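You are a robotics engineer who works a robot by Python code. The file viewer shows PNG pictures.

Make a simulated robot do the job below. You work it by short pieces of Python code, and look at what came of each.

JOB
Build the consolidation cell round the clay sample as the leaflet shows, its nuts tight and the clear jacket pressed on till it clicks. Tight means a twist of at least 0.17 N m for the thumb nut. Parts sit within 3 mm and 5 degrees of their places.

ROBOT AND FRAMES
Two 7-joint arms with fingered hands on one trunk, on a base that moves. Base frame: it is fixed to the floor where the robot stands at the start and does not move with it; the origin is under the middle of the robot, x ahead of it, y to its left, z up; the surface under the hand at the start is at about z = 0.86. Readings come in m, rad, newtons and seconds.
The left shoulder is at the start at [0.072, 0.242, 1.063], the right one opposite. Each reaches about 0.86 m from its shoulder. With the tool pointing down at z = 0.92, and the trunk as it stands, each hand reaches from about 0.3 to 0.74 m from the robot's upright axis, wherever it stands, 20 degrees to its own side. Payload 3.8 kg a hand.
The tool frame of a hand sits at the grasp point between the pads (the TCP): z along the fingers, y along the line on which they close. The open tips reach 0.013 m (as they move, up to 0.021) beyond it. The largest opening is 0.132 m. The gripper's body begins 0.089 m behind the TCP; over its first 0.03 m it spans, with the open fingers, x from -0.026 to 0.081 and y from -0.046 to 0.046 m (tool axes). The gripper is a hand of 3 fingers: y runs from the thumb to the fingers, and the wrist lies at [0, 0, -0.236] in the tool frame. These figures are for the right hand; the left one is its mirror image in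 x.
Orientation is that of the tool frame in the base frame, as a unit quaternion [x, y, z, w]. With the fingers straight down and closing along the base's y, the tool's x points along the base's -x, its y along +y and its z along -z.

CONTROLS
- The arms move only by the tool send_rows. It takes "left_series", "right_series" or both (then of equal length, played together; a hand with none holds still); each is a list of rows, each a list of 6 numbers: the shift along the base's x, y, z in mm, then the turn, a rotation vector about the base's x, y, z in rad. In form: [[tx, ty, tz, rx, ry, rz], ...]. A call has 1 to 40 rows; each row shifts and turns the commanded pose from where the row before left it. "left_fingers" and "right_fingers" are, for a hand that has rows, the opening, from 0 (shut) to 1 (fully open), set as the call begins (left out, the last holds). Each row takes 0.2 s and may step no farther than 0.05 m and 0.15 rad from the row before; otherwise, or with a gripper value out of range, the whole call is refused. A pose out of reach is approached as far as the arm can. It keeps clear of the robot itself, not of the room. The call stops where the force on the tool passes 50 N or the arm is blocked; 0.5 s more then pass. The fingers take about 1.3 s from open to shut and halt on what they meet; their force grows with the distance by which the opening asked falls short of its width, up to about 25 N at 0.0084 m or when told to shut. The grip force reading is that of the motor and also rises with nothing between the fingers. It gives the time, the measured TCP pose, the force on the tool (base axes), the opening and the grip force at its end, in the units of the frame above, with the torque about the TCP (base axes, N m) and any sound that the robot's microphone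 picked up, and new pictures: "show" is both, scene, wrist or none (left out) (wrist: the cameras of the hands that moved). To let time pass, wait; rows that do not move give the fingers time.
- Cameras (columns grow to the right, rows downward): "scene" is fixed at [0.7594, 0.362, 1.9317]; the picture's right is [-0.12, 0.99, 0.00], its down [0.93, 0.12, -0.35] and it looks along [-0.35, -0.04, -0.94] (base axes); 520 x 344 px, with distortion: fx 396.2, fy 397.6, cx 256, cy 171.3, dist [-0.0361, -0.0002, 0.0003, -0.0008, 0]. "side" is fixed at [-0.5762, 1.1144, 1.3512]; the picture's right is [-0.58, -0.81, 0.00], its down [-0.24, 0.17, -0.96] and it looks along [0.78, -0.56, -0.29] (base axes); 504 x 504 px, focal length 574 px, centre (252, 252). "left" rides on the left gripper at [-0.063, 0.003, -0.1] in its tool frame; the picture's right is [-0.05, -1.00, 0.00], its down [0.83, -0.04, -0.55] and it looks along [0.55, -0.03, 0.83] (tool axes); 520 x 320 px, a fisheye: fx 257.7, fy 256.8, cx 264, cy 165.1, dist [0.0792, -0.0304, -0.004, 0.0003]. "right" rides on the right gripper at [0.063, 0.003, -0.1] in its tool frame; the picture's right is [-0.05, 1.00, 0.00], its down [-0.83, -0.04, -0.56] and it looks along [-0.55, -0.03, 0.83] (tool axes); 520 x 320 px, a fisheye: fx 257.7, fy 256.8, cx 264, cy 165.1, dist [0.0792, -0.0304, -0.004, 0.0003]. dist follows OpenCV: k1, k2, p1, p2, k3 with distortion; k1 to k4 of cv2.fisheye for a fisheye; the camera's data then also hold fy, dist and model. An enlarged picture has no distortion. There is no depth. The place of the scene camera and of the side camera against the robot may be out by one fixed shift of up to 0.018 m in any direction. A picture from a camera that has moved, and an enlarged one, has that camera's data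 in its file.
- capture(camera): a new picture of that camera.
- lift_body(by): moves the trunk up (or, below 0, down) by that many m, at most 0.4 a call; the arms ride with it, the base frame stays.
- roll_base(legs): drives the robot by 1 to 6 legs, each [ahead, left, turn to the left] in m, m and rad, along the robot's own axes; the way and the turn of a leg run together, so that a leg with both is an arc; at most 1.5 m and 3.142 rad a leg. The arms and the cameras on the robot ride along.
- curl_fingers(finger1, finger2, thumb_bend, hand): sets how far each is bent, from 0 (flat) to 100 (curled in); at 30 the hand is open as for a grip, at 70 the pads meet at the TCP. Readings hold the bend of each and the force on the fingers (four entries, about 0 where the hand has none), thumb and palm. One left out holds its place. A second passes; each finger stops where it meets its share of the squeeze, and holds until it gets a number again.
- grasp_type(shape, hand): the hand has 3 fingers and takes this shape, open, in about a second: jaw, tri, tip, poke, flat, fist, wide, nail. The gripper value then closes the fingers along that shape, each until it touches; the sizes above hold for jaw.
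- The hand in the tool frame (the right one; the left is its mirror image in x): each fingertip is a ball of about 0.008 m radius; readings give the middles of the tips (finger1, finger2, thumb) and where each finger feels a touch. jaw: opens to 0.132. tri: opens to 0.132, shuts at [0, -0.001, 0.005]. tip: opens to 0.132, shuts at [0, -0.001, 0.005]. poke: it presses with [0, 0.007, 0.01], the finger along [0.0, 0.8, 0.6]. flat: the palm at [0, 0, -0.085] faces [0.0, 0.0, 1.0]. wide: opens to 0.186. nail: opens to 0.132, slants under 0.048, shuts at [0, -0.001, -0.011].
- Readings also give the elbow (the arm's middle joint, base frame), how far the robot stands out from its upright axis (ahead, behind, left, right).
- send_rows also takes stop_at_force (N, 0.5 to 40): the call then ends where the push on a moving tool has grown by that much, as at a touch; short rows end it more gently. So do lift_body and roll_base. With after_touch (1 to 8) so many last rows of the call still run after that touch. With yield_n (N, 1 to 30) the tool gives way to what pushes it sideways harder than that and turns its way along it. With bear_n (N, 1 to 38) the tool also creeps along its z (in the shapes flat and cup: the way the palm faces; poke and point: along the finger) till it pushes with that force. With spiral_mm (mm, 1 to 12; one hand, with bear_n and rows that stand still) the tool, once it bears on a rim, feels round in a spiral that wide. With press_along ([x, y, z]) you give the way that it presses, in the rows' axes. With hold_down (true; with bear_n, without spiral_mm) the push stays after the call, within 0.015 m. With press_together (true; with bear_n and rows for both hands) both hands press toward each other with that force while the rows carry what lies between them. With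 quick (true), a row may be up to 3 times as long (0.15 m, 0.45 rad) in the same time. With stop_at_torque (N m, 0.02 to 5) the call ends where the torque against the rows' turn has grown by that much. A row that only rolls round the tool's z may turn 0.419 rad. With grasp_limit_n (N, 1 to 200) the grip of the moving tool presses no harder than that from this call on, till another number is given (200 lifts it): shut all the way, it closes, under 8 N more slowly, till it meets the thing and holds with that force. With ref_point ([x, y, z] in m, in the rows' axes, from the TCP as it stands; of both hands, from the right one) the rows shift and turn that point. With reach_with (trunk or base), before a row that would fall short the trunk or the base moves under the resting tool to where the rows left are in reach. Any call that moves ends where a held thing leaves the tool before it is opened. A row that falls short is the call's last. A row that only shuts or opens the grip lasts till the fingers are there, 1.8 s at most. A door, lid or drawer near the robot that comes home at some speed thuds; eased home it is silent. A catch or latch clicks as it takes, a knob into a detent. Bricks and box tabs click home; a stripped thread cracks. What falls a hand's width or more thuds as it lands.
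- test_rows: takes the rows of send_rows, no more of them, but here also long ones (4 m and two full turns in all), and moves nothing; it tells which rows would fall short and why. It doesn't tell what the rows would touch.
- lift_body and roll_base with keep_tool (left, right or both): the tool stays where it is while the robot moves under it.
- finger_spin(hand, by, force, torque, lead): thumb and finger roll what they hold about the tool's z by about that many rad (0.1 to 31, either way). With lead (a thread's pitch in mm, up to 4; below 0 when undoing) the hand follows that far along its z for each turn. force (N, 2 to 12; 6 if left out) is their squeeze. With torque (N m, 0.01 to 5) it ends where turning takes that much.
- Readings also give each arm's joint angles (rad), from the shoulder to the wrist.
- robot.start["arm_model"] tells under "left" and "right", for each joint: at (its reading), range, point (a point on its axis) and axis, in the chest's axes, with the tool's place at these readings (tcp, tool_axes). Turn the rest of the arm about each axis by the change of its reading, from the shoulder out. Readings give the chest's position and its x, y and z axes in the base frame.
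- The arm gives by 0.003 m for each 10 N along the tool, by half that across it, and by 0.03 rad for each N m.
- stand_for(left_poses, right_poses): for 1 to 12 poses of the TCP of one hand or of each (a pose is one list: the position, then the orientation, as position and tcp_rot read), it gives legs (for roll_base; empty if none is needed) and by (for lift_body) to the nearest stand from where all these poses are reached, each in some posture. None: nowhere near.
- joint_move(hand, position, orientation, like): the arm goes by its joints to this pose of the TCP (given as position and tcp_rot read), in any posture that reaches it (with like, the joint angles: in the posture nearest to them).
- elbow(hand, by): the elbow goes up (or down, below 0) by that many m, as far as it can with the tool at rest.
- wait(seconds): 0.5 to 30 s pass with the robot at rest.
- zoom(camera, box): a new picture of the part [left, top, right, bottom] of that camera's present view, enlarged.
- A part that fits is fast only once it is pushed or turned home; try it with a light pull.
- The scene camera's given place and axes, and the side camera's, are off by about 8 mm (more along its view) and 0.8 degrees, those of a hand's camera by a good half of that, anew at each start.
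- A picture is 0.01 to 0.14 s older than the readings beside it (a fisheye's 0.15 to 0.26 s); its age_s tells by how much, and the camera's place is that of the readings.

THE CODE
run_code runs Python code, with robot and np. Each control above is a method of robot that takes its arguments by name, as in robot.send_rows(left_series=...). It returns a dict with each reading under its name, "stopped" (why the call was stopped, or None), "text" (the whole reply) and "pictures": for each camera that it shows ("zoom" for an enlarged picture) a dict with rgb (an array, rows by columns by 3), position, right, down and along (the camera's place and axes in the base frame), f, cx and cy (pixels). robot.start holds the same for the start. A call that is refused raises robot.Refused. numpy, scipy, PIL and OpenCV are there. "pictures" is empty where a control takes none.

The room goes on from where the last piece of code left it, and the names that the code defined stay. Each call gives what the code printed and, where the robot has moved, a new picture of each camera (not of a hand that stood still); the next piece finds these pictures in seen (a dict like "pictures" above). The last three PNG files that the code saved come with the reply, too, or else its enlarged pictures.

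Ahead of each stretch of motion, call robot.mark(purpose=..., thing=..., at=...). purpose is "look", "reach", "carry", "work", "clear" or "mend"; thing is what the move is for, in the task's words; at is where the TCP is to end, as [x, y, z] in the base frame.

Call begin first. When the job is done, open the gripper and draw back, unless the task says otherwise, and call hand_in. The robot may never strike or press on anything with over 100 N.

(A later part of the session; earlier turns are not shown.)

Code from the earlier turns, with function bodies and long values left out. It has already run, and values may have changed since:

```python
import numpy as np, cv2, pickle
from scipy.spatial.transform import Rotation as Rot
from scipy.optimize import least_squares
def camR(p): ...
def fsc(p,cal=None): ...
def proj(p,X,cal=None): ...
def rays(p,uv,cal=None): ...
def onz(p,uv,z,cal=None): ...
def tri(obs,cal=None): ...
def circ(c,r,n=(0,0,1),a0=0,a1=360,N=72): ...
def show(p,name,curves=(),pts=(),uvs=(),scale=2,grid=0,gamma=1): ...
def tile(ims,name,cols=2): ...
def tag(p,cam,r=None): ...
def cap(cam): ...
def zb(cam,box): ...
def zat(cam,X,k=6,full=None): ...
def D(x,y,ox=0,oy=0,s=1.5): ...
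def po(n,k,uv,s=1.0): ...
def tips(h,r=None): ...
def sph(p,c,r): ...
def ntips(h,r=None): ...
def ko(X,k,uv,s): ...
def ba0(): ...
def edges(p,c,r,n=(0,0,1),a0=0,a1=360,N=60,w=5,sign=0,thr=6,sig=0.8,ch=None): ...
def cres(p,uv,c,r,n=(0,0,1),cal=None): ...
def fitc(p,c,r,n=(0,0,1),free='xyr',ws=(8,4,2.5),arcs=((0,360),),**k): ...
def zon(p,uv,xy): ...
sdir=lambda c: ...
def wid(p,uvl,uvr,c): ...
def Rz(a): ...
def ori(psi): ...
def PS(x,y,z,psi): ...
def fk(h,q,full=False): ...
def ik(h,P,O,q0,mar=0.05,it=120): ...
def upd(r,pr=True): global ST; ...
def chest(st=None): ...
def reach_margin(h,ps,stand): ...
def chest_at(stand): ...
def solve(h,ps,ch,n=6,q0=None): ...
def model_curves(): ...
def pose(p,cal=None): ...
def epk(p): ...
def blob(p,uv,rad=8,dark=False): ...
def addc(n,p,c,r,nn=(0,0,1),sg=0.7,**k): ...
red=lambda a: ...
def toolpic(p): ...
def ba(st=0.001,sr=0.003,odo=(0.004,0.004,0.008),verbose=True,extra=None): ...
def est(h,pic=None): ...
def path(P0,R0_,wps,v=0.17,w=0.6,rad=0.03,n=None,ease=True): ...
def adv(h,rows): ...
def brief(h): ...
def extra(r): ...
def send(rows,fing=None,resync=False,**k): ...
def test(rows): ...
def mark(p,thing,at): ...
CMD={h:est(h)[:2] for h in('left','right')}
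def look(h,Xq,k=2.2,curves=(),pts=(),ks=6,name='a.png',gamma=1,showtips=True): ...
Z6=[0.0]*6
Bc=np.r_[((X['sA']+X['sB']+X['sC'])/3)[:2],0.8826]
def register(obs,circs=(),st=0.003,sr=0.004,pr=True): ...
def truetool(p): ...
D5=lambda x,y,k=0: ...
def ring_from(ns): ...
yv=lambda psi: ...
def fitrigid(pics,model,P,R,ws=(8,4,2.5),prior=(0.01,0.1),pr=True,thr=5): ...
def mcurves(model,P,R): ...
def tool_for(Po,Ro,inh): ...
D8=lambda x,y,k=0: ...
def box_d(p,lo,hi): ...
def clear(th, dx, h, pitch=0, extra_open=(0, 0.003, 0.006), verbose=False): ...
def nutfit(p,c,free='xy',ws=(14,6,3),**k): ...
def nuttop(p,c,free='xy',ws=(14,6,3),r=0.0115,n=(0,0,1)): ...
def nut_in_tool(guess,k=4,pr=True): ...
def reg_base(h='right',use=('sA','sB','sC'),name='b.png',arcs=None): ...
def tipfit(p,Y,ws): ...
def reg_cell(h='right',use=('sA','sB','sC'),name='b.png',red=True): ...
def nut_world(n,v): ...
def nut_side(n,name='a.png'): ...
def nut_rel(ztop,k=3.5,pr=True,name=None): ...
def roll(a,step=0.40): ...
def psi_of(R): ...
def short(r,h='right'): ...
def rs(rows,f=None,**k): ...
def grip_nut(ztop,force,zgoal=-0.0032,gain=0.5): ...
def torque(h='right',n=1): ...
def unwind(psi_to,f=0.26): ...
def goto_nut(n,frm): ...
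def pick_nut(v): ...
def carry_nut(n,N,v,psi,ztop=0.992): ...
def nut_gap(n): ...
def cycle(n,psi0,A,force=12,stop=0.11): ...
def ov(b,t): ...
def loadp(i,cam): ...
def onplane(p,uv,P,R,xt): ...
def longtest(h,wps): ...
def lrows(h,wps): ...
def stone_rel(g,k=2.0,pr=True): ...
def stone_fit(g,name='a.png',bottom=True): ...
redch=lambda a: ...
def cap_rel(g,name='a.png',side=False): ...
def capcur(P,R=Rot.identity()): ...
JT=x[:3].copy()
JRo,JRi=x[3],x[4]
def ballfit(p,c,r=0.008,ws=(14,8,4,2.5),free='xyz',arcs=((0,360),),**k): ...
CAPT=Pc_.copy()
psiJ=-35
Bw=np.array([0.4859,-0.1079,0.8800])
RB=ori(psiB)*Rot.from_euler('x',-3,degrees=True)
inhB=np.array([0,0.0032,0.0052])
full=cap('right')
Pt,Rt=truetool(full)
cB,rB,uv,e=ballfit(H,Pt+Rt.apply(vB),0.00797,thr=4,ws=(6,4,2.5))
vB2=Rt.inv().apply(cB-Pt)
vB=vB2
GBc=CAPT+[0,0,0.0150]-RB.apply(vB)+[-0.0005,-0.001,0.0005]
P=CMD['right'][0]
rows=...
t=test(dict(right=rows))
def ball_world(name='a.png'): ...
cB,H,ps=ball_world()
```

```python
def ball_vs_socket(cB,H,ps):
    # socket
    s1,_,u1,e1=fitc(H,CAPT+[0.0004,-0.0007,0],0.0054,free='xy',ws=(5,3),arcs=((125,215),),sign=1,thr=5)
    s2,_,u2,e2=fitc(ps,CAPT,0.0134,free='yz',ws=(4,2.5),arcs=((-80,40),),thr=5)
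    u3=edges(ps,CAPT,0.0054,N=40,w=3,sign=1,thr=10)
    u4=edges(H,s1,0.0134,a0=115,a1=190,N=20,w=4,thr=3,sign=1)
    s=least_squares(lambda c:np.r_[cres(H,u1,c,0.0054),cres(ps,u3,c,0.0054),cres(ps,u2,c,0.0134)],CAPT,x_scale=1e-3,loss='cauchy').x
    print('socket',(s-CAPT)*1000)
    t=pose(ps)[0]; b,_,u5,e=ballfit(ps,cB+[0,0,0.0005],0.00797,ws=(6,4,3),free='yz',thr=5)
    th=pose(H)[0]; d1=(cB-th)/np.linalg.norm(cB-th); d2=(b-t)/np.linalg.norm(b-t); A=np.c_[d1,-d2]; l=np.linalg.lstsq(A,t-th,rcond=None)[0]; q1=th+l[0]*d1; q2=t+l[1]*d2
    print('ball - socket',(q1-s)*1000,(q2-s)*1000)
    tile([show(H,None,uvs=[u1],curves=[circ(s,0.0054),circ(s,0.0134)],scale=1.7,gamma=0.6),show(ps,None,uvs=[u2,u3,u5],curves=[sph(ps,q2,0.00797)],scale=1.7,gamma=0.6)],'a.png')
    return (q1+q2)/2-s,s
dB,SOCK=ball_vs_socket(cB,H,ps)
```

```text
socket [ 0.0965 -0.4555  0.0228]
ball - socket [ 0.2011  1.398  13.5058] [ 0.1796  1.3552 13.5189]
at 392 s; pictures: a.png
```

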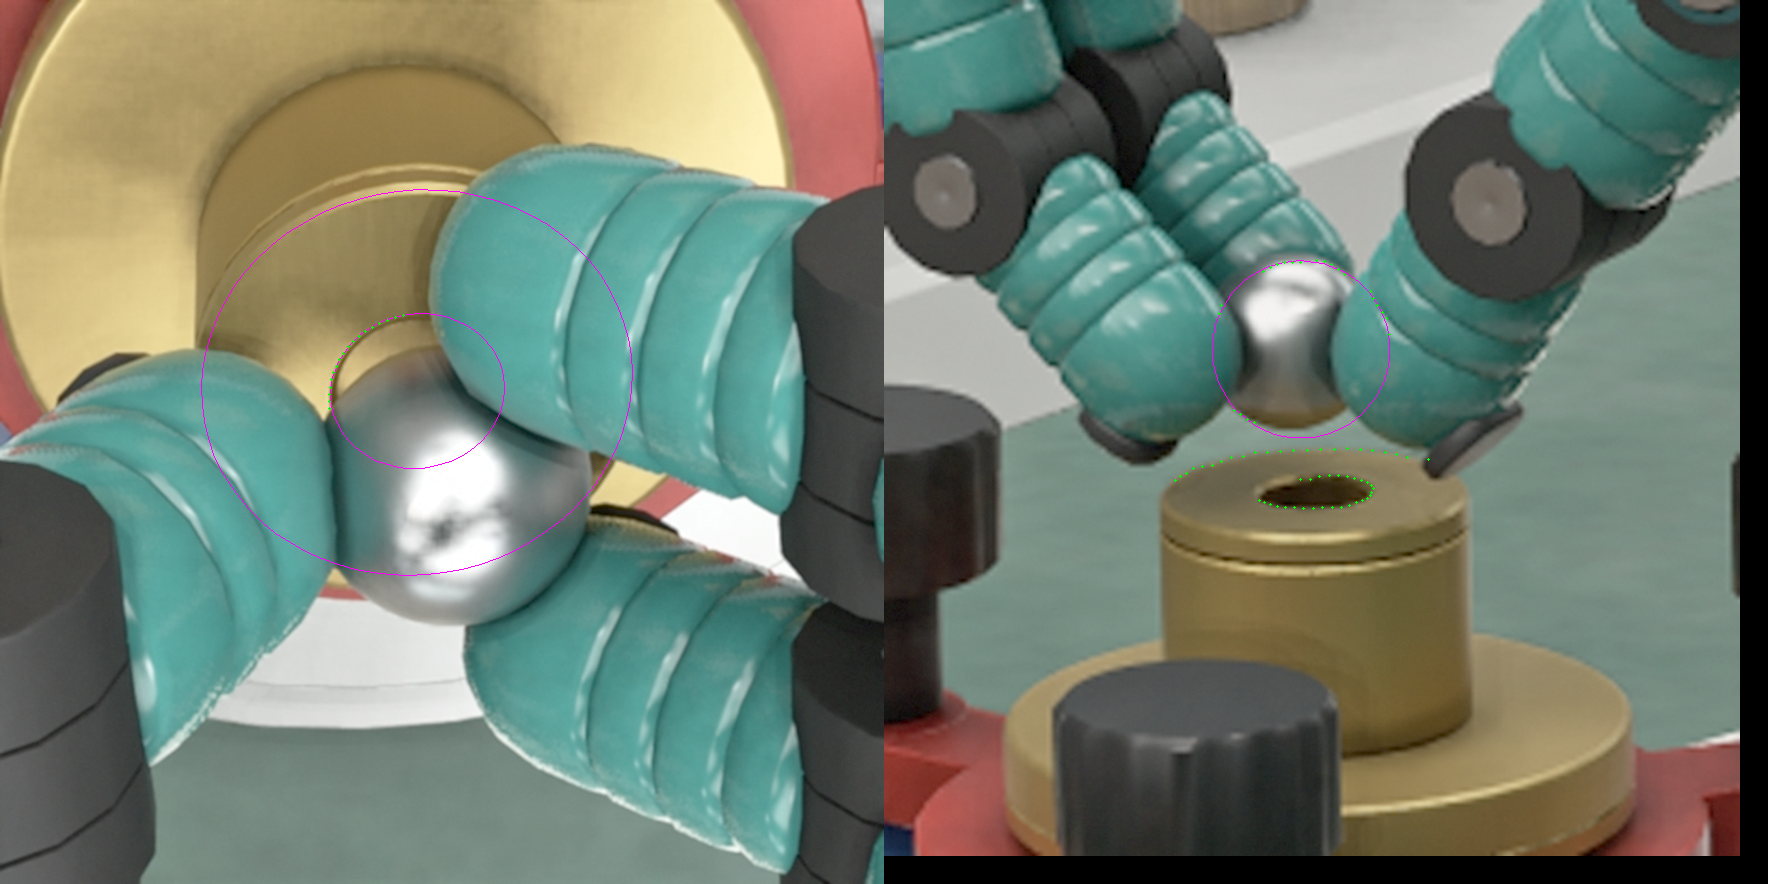

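```python
r=send(dict(right=[[-0.1,-0.9,-1.5,0,0,0],[-0.1,-0.7,-1.8,0,0,0],[0,0,-1.0,0,0,0],[0,0,-0.8,0,0,0],[0,0,-0.6,0,0,0],[0,0,-0.5,0,0,0],Z6,Z6]),stop_at_force=2.2)
cB,H,ps=ball_world()
```

```text
text: left_mean force: [-0.69, 0.17, -0.39] | right_mean force: [-0.06, 0.32, 0.48] | right_touch: [[0.0065, 0.0078, 0.0055], [-0.0072, 0.0078, 0.0055], [-0.0007, -0.0045, 0.0054]] | right joints allow a turn about the tool's z of: [2.269, -3.84]
right t 394.1 est [0.5688 0.406  0.9634] -cmd(mm) [[0.9, 1.7, -1.0], [0.4, 1.7, -1.2], [0.9, 1.4, 0.5]] rot err [ 2.5  4.3 -9.8]
   F [-0.3, -0.1, 0.0] T [0.0, -0.01, -0.01] w 0.0066 grip 6.5 ff [3.1, 4.4, 0.1, 0.1, 5.4, 0.1] tips [[0.0116, 0.0109, 0.004], [-0.0119, 0.0116, 0.005], [-0.0003, -0.011, 0.0041]] q [1.515, 0.538, -1.066, 1.499, 1.398, -1.689, 0.859] elbow [0.4716, 0.1172, 1.1587]
registered [ 0.3 -0.4 -1.8  3.6  0.6  0.1] res [] rms 0.29
tool [0.5692 0.4057 0.9625] [ 1.07  1.31 -1.51] [ 4.8  4.2 -9.6]
in tool [-0.2181  3.5384  5.3829] rel cap top [ 0.6126 -0.952   8.182 ] 45 0.5689035085690058
at 394 s; pictures: scene, right, side, a.png
```

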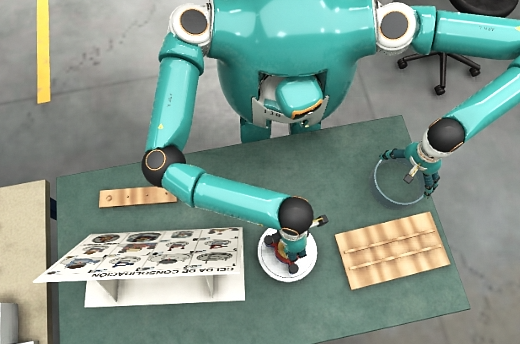

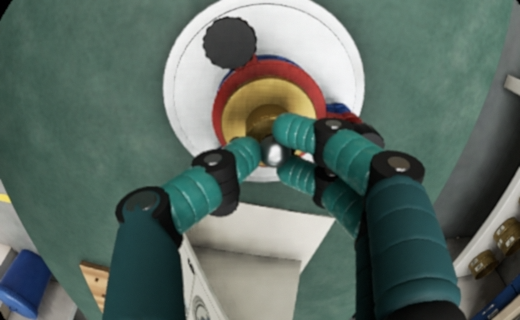

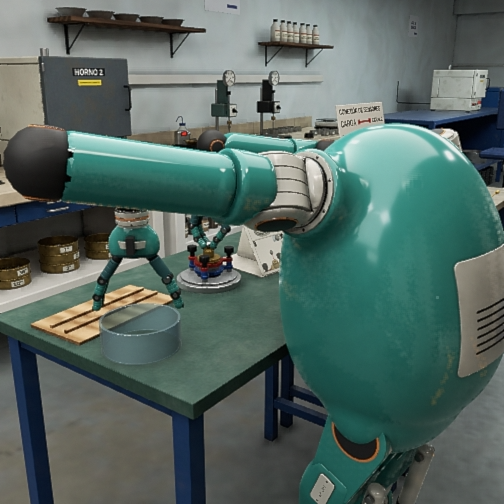

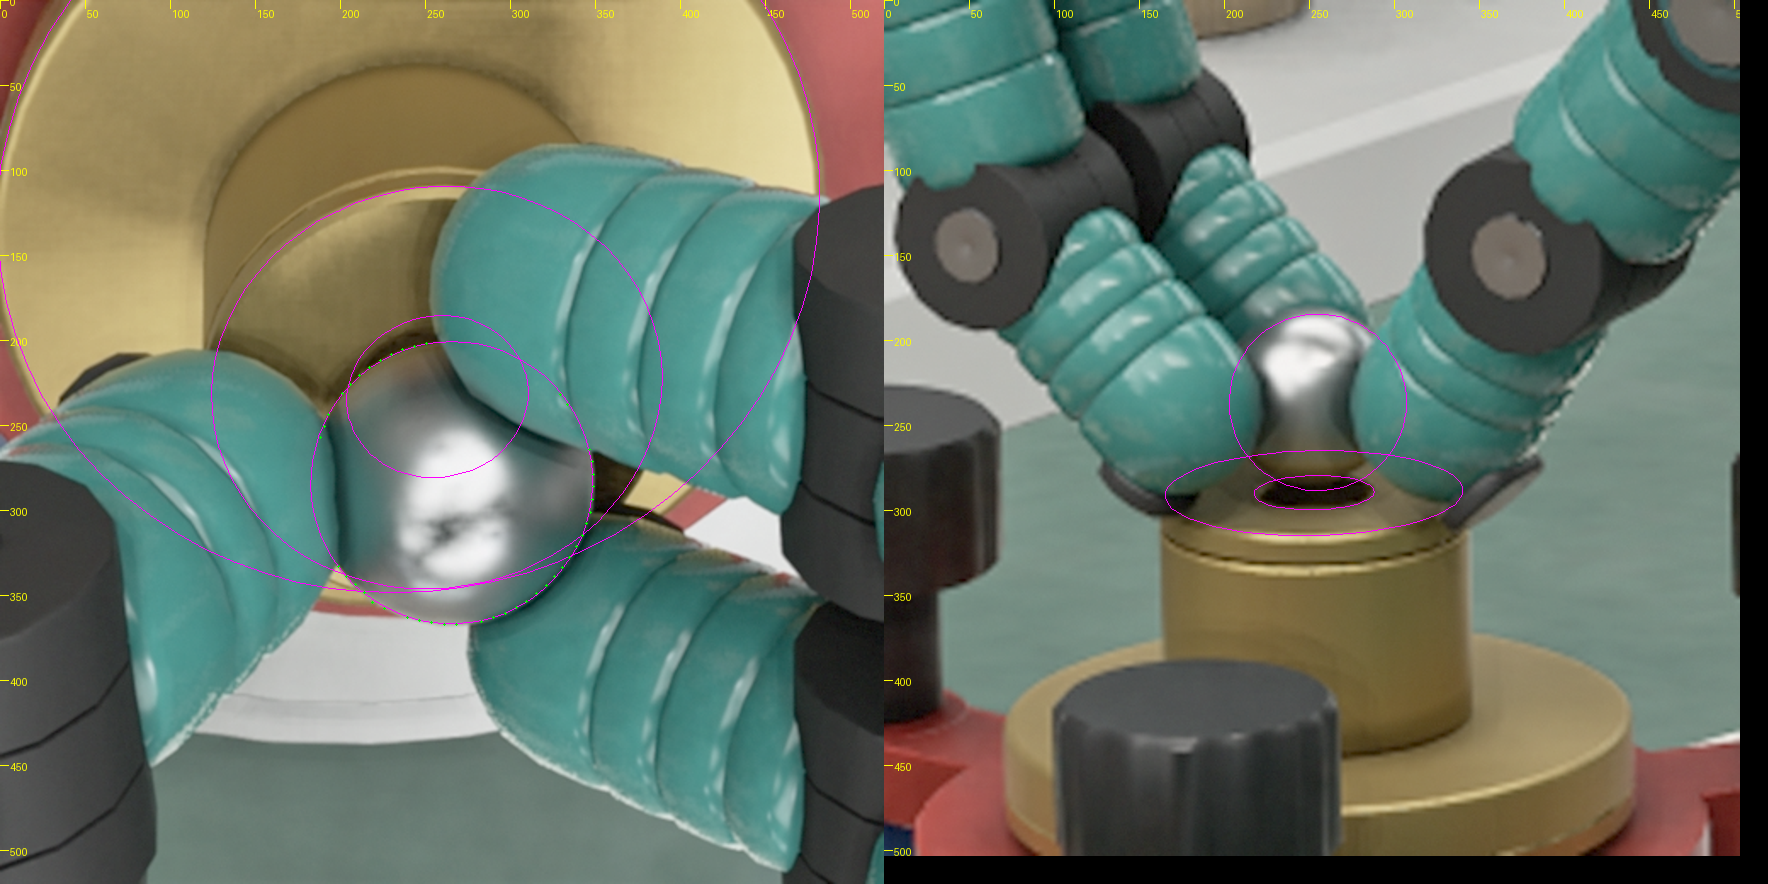

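```python
mark('clear','steel ball',CMD['right'][0]+[0,0,0.03])
r=send(dict(right=[[0,0,-0.4,0,0,0],Z6,Z6]),dict(right=0.14))
full=cap('right'); H=zat('right',CAPT+[0,0,0.006],3.2,full); ps=zat('side',CAPT+[0,0,0.006],25); b=CAPT+[0,-0.0003,0.0059]
tile([show(H,None,scale=1.5,gamma=0.6),show(ps,None,curves=[sph(ps,b,0.008)],scale=1.5,gamma=0.6)],'a.png')
```

```text
text: left_mean force: [-0.21, -0.16, -0.12] | right_mean force: [0.02, 0.08, -0.3] | right joints allow a turn about the tool's z of: [2.269, -3.84]
right t 395.7 est [0.5688 0.406  0.9636] -cmd(mm) [[0.9, 1.7, -0.4], [0.4, 1.7, -0.8], [0.9, 1.4, 1.1]] rot err [ 2.5  4.3 -9.7]
   F [-0.6, 0.3, -0.5] T [-0.06, -0.01, 0.03] w 0.0179 grip 0.0 ff [0.0, 0.0, 0.1, 0.1, 0.0, 0.0] tips [[0.0124, 0.0173, 0.005], [-0.0117, 0.0165, 0.0051], [-0.001, -0.0177, 0.0042]] q [1.515, 0.538, -1.066, 1.499, 1.398, -1.689, 0.859] elbow [0.4716, 0.1172, 1.1587]
at 396 s; pictures: scene, right, side, a.png
```

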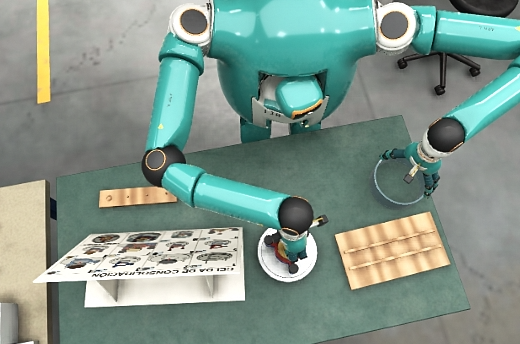

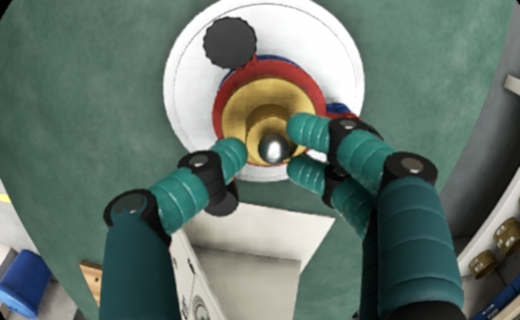

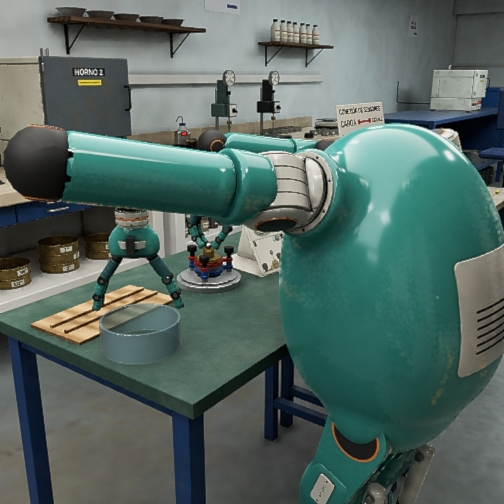

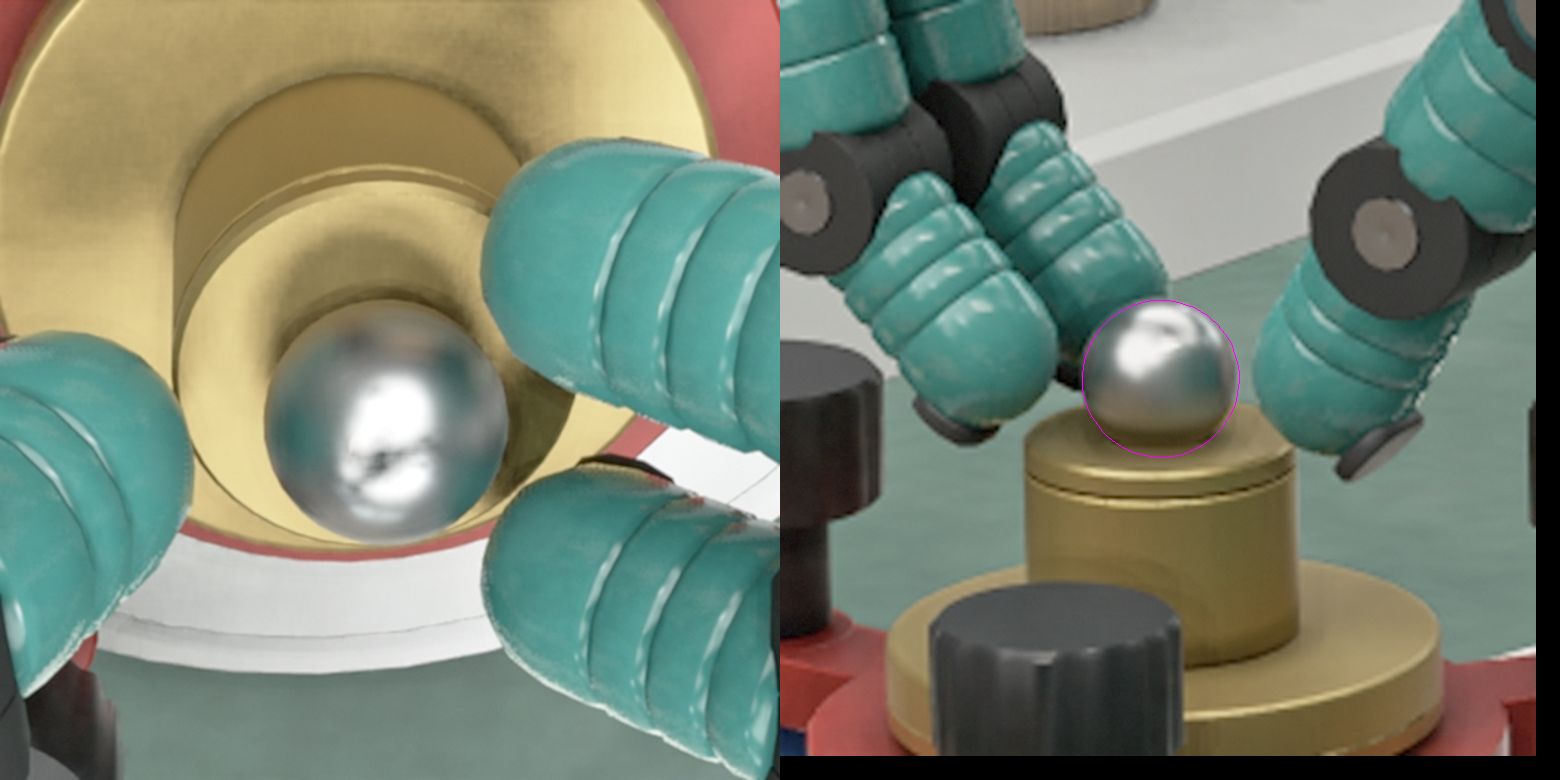

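```python
mark('reach','clear jacket',np.r_[JT[:2],0.902])
r=upd(robot.grasp_type(shape='wide',hand='left'),False); extra(r); brief('left')
full=cap('left'); Pt,Rt=truetool(full); H=zb('left',[114,0,434,320]); 
cJ,rJ,uv,e=fitc(full,JT,JRo,free='xyz',ws=(5,3,2),thr=8); print(cJ,len(uv),e,Rt.inv().apply(cJ-Pt)*1000)
cJi,_,uvi,e=fitc(full,cJ,JRi,free='xyz',ws=(2,2),sign=1,thr=8); print(cJi,len(uvi),e,Rt.inv().apply(cJi-Pt)*1000)
ps=zat('side',JT+[0,0,0.02],3.4)
tile([show(full,None,uvs=[uv,uvi],scale=2,gamma=0.7),show(ps,None,scale=1.7,gamma=0.7,grid=50,curves=[sph(ps,t,0.0075) for t in tips('left')])],'a.png')
```

```text
left t 396.6 est [0.3438 0.7002 0.9511] -cmd(mm) [[-0.7, -0.2, -0.4], [-0.8, 0.6, -1.1], [0.8, 1.3, -1.1]] rot err [-3.   3.1 -2.3]
   F [-0.2, -0.2, 0.3] T [-0.01, -0.02, 0.0] w 0.186 grip 0.0 ff [0.0, 0.0, 0.0, 0.0, 0.1, 0.0] tips [[-0.0122, 0.1016, -0.0122], [0.0114, 0.102, -0.0116], [-0.0003, -0.1026, -0.0157]] q [1.243, 1.682, -1.15, 2.384, -1.496, 1.351, -1.316] elbow [0.1346, 0.905, 1.2524]
[0.3452 0.6986 0.9169] 61 0.10367635357448406 [-1.6813 -1.5298 33.9566]
[0.3455 0.6986 0.9172] 63 0.22380725408690538 [-1.9775 -1.3065 33.6921]
at 397 s; pictures: scene, left, side
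```

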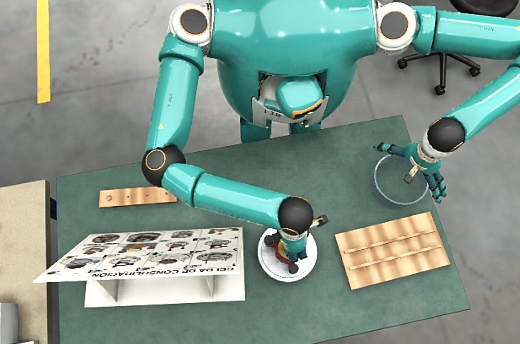

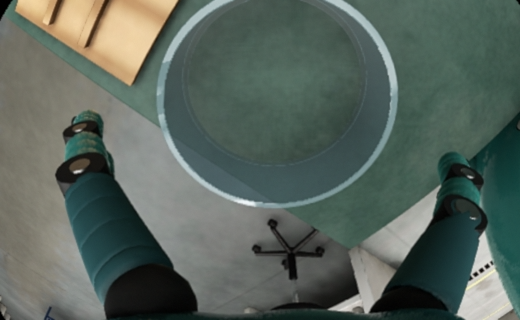

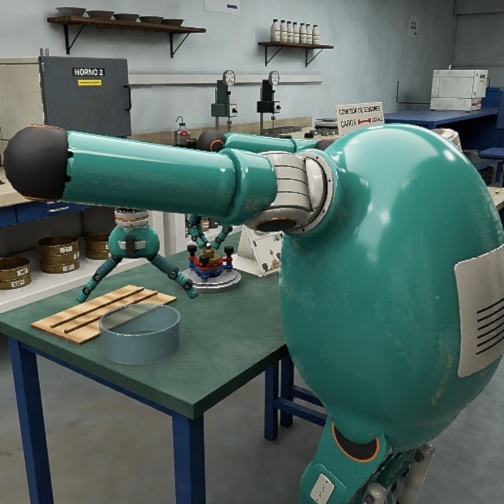

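View /workdir/runs/start0/a.png

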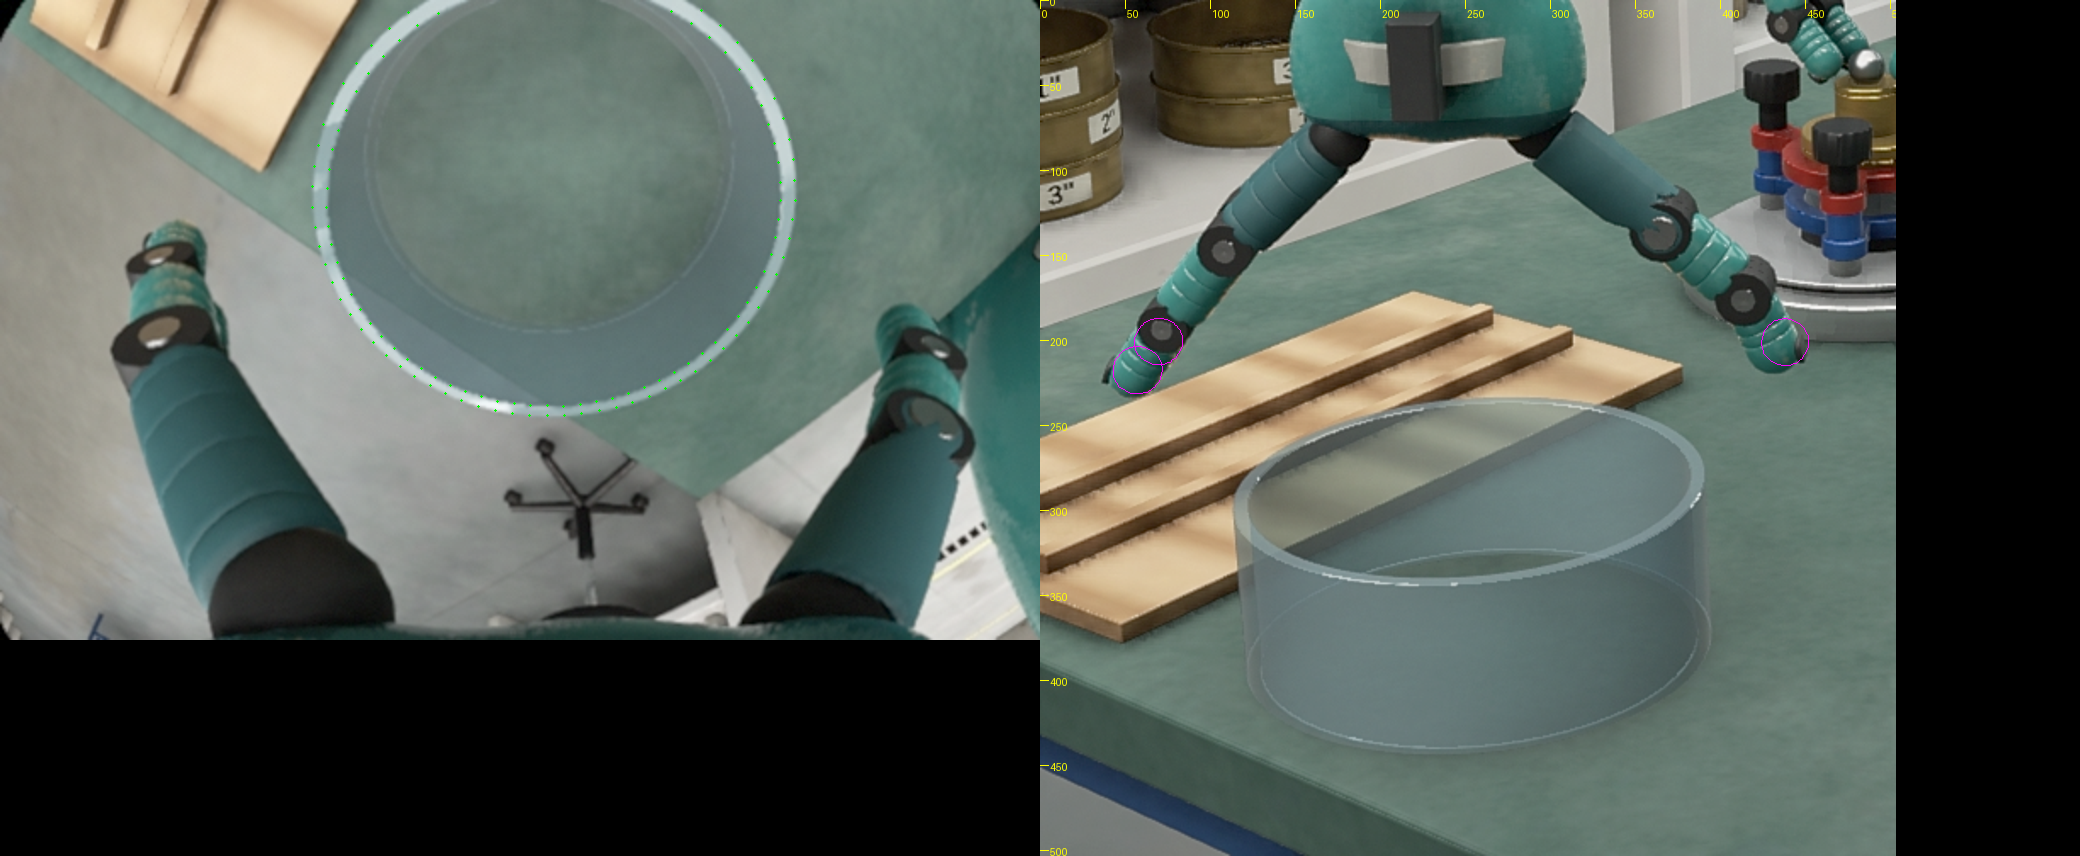

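```python
P=CMD['right'][0]; PK=np.array([0.43,0.18,1.0])
rr=path(*CMD['right'],[([P[0],P[1],0.992],None),([P[0]-0.03,P[1]-0.03,1.005],ori(-52)),([0.48,0.30,1.005],ori(-25)),(PK,ori(10))],v=0.16,rad=0.012)+[Z6,Z6]
d=CMD['left'][1].apply(np.array([-0.0018,-0.0014,0.0338])-[0,0.0004,-0.009]); P=CMD['left'][0]
ll=path(*CMD['left'],[(P+d*[1,1,0.4],None),(P+d,None)],v=0.05,rad=0.003); ll=[Z6]*max(0,len(rr)-2-len(ll))+ll
t=test(dict(left=ll,right=rr)); assert 'every row' in t['text']
mark('reach','clear jacket',P+d); r=send(dict(left=ll,right=rr),dict(left=0.90))
def jack_rel(g,name=None):
    full=cap('left'); Pt,Rt=truetool(full); gg=Pt+Rt.apply(g)
    M=[(np.zeros(3),JRo,{}),(np.zeros(3),JRi,{})]
    P,R,E=fitrigid([full],M,gg,Rot.identity(),ws=(4,2.5,2),prior=(0.003,0.02),thr=8); v=Rt.inv().apply(P-Pt); print('jacket top in tool',(v*1000).round(2)); return v,P,R,E,full
vJ,PJ,RJ,E,full=jack_rel([0,0.0004,-0.009])
ps=zat('side',JT+[0,0,0.0],3.8)
tile([show(full,None,uvs=[e[1] for e in E],scale=1.8,gamma=0.7),show(ps,None,scale=1.7,gamma=0.7,grid=50)],'a.png')
```

```text
test: every row is in reach
left fingertips at the last pose, as now bent (base frame): [[0.413, 0.774, 0.92], [0.394, 0.788, 0.92], [0.286, 0.614, 0.924]]
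right fingertips at the last pose, as now bent (base frame): [[0.415, 0.197, 0.995], [0.439, 0.201, 0.995], [0.433, 0.164, 0.996]]
  text: left_mean force: [0.1, -0.14, -0.34] | right_mean force: [0.11, -0.46, 0.0] | left joints allow a turn about the tool's z of: [1.745, -4.189] | right joints allow a turn about the tool's z of: [3.142, -2.793]
left t 400.0 est [0.344  0.6978 0.9081] -cmd(mm) [[-0.3, 0.2, -1.3], [-0.2, 1.5, -0.6], [-1.1, 0.5, -1.4]] rot err [-3.7  3.5 -2.8]
   F [-0.2, 0.0, -0.5] T [0.01, 0.01, -0.01] w 0.1683 grip 0.0 ff [0.0, 0.0, 0.1, 0.0, 0.0, 0.1] tips [[-0.0117, 0.0917, -0.0076], [0.0125, 0.091, -0.0056], [-0.0001, -0.0928, -0.0081]] q [1.157, 1.625, -1.196, 2.375, -1.63, 1.288, -1.278] elbow [0.1473, 0.9034, 1.2315]
right t 400.0 est [0.4305 0.1826 1.0004] -cmd(mm) [[0.4, 2.6, 0.6], [-0.3, 2.8, 0.6], [1.3, 2.5, 0.0]] rot err [-1.5  0.6 -6.1]
   F [-1.0, -1.0, -0.4] T [0.0, -0.03, -0.03] w 0.018 grip 0.0 ff [0.0, 0.0, 0.1, 0.0, 0.1, 0.0] tips [[0.0124, 0.0173, 0.005], [-0.0117, 0.0165, 0.0051], [-0.001, -0.0177, 0.0042]] q [1.279, 1.299, -0.86, 2.363, 1.717, -1.682, -0.239] elbow [0.3809, -0.1106, 1.1976]
fit [0.3437 0.6977 0.9174] euler zyx [0.   0.33 0.11] inl 127 / 127 rms 0.32
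jacket top in tool [-0.18  0.29 -9.6 ]
at 400 s; pictures: scene, right, left, side, a.png
```

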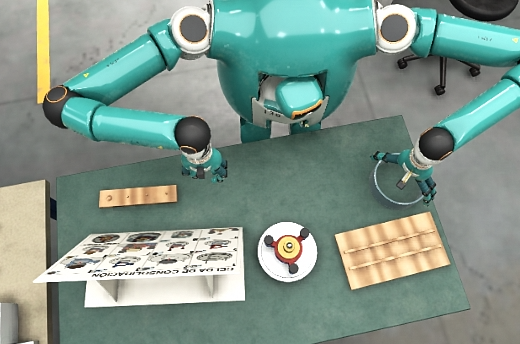

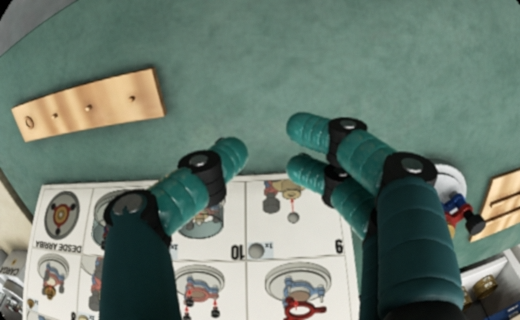

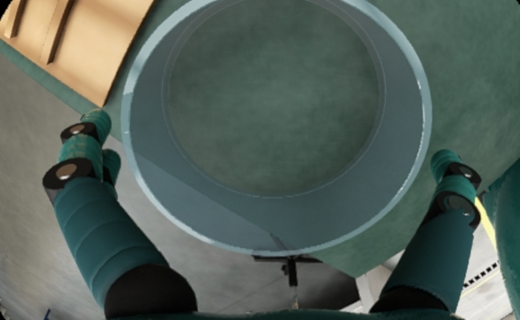

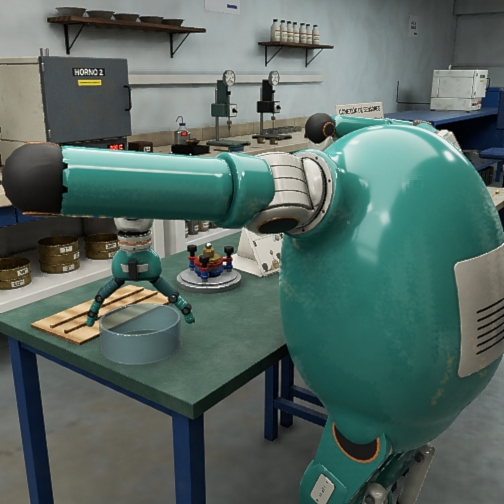

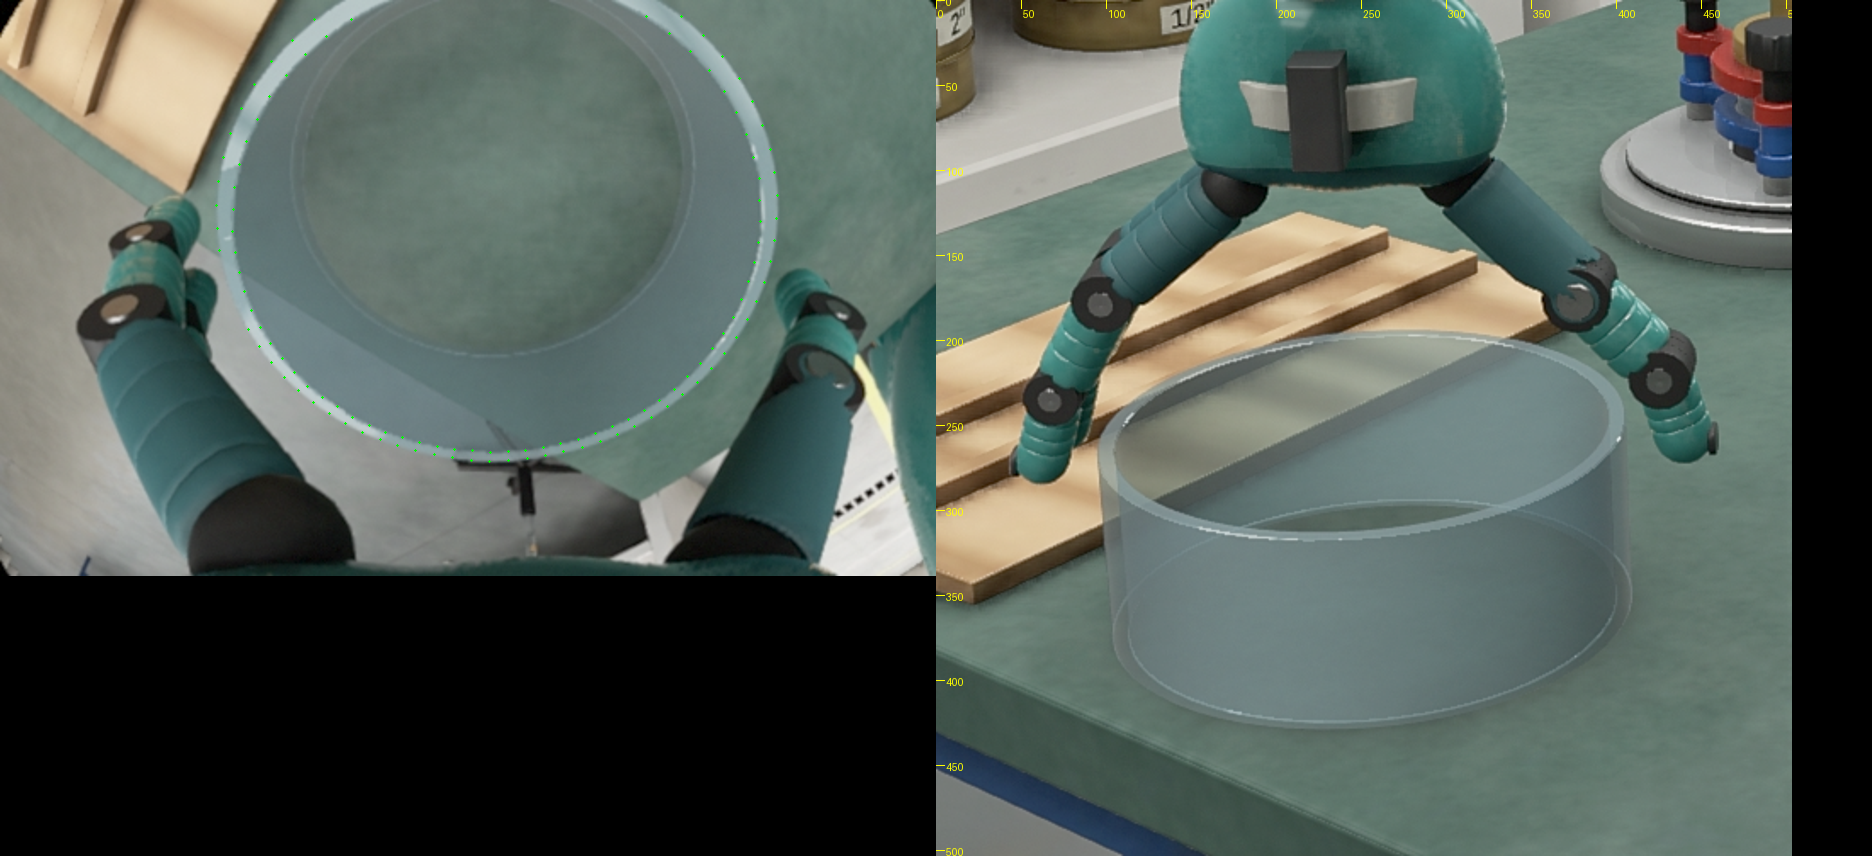

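```python
r=send(dict(left=[Z6]*4),dict(left=0.0),grasp_limit_n=14)
vJ,PJ,RJ,E,full=jack_rel(vJ)
ps=zat('side',JT+[0,0,-0.01],3.8)
tile([show(full,None,uvs=[e[1] for e in E],scale=1.8,gamma=0.7),show(ps,None,scale=1.7,gamma=0.7,grid=50)],'a.png')
```

```text
text: left_mean force: [0.19, 0.1, 1.41] | left_touch: [[-0.0102, 0.0743, -0.0084], [0.0106, 0.0735, -0.009], [-0.0004, -0.0754, -0.0095]] | right_mean force: [-0.15, 0.08, -0.04] | left joints allow a turn about the tool's z of: [1.745, -4.189]
left t 401.8 est [0.3444 0.6977 0.9088] -cmd(mm) [[1.0, 0.2, -0.4], [-1.1, 0.8, 0.1], [-0.2, 0.8, -0.8]] rot err [-3.5  3.3 -3.9]
   F [0.4, 0.2, 3.4] T [-0.03, -0.02, 0.0] w 0.151 grip 14.2 ff [6.5, 6.8, 0.0, 0.0, 13.0, 0.0] tips [[-0.0115, 0.0817, 0.0001], [0.012, 0.0826, -0.0003], [0.0001, -0.0832, -0.0005]] q [1.159, 1.625, -1.196, 2.377, -1.627, 1.29, -1.278] elbow [0.1473, 0.9034, 1.2315]
fit [0.3443 0.6977 0.917 ] euler zyx [0.   0.3  0.13] inl 127 / 127 rms 0.38
jacket top in tool [-0.07 -0.17 -8.59]
at 402 s; pictures: scene, left, side, a.png
```

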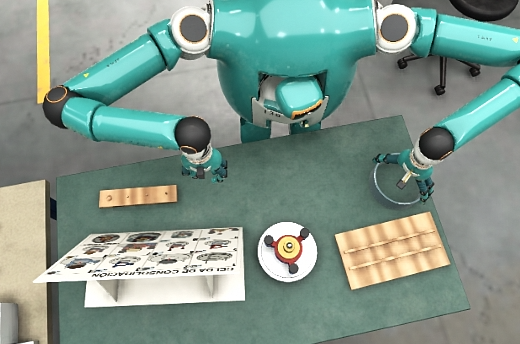

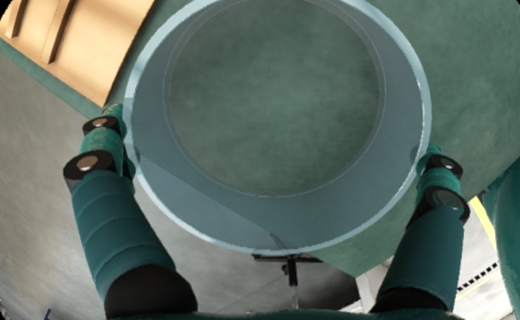

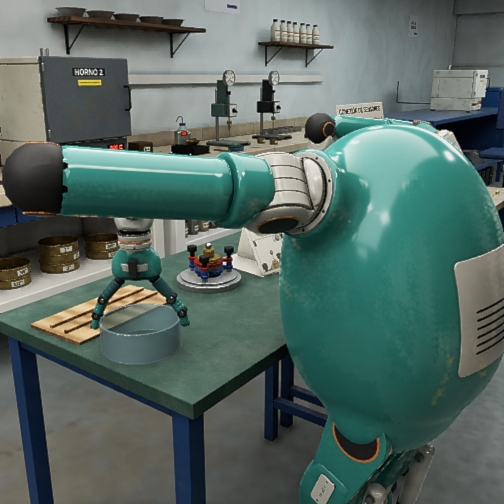

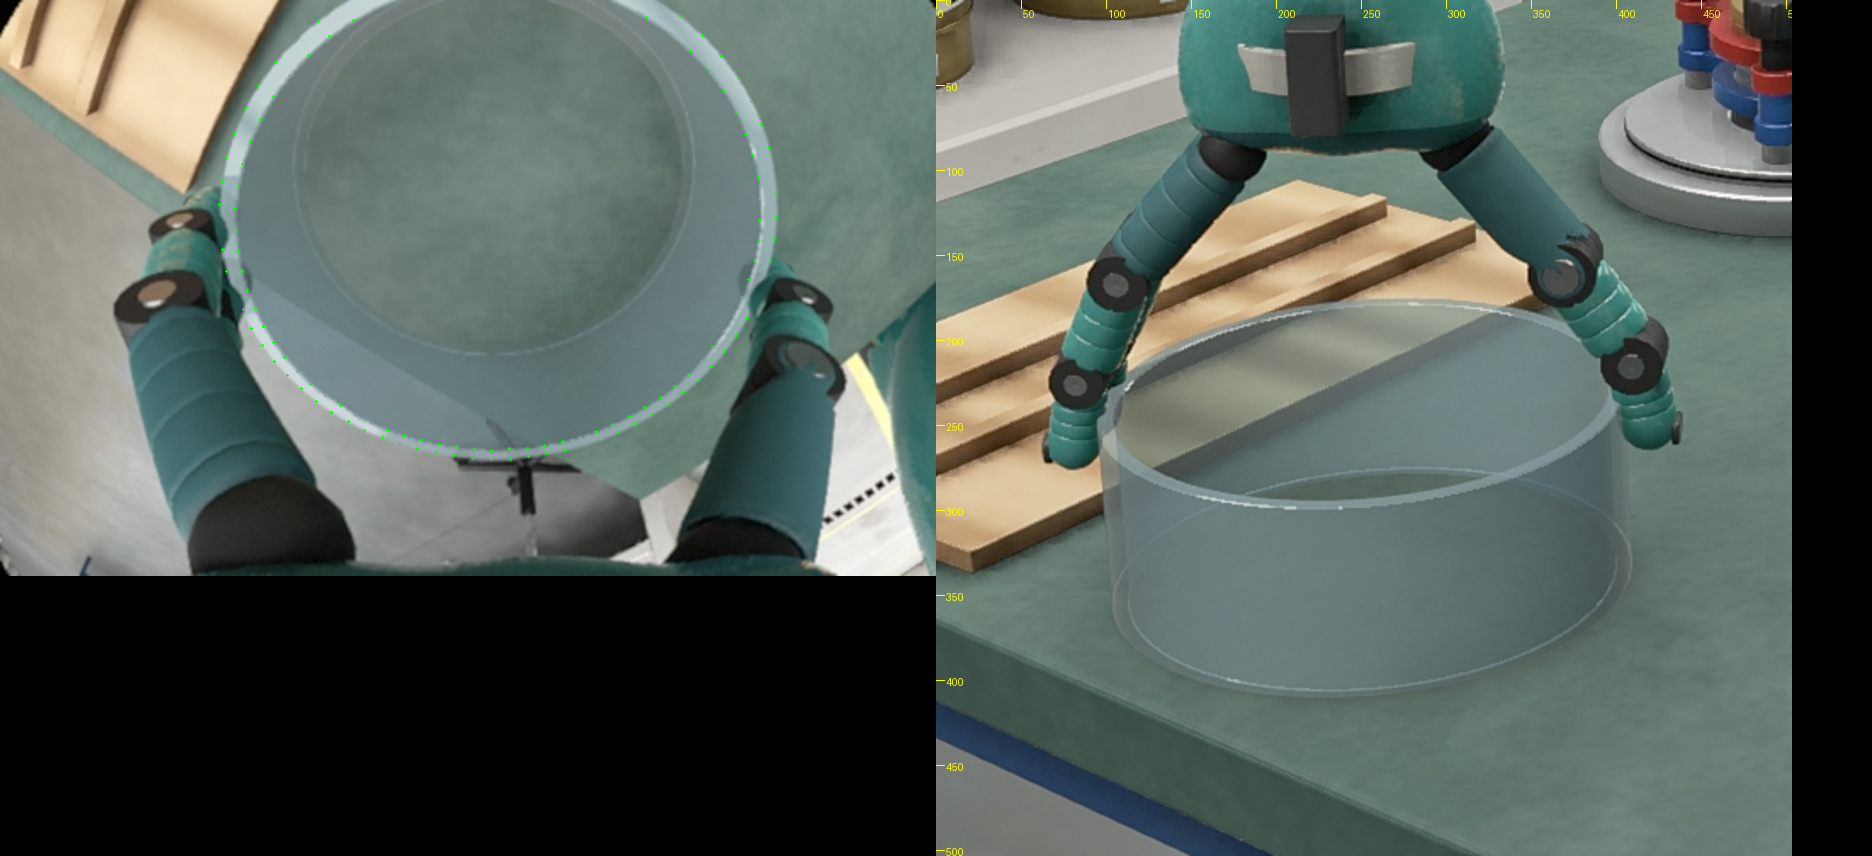

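```python
HJ=JT[2]-0.8606
GJ=np.r_[Bc[:2],0.8746+HJ]-ori(psiJ).apply(vJ)
mark('carry','clear jacket',GJ)
r=send(dict(left=[[0,0,3,0,0,0],[0,0,8,0,0,0],[0,0,12,0,0,0],[0,0,7,0,0,0],Z6]))
vJ2,PJ,RJ,E,full=jack_rel(vJ)
ps=zat('side',JT+[0,0,0.01],3.8)
tile([show(full,None,uvs=[e[1] for e in E],scale=1.8,gamma=0.7),show(ps,None,scale=1.7,gamma=0.7,grid=50,curves=[circ(PJ,JRo),circ(PJ-[0,0,HJ],JRo)])],'a.png')
```

```text
text: left_touch: [[-0.0097, 0.0744, -0.0091], [0.0112, 0.0743, -0.0082], [0.0, -0.0749, -0.0083]] | left joints allow a turn about the tool's z of: [1.571, -4.189]
left t 403.0 est [0.3436 0.6974 0.9383] -cmd(mm) [[-0.9, -0.4, -2.1], [-0.9, 0.6, -0.2], [-1.0, 0.6, -0.5]] rot err [-2.3  3.4 -2.4]
   F [0.1, 0.0, -1.6] T [0.02, 0.0, -0.04] w 0.1502 grip 14.3 ff [6.5, 6.7, 0.0, 0.0, 13.3, 0.0] tips [[-0.0128, 0.0823, 0.0009], [0.012, 0.0826, -0.0003], [0.0001, -0.0832, -0.0005]] q [1.208, 1.663, -1.147, 2.391, -1.538, 1.337, -1.295] elbow [0.1359, 0.9009, 1.2441]
fit [0.3434 0.6974 0.9468] euler zyx [0.   0.46 0.26] inl 125 / 128 rms 0.36
jacket top in tool [-0.02 -0.3  -8.13]
at 403 s; pictures: scene, left, side, a.png
```

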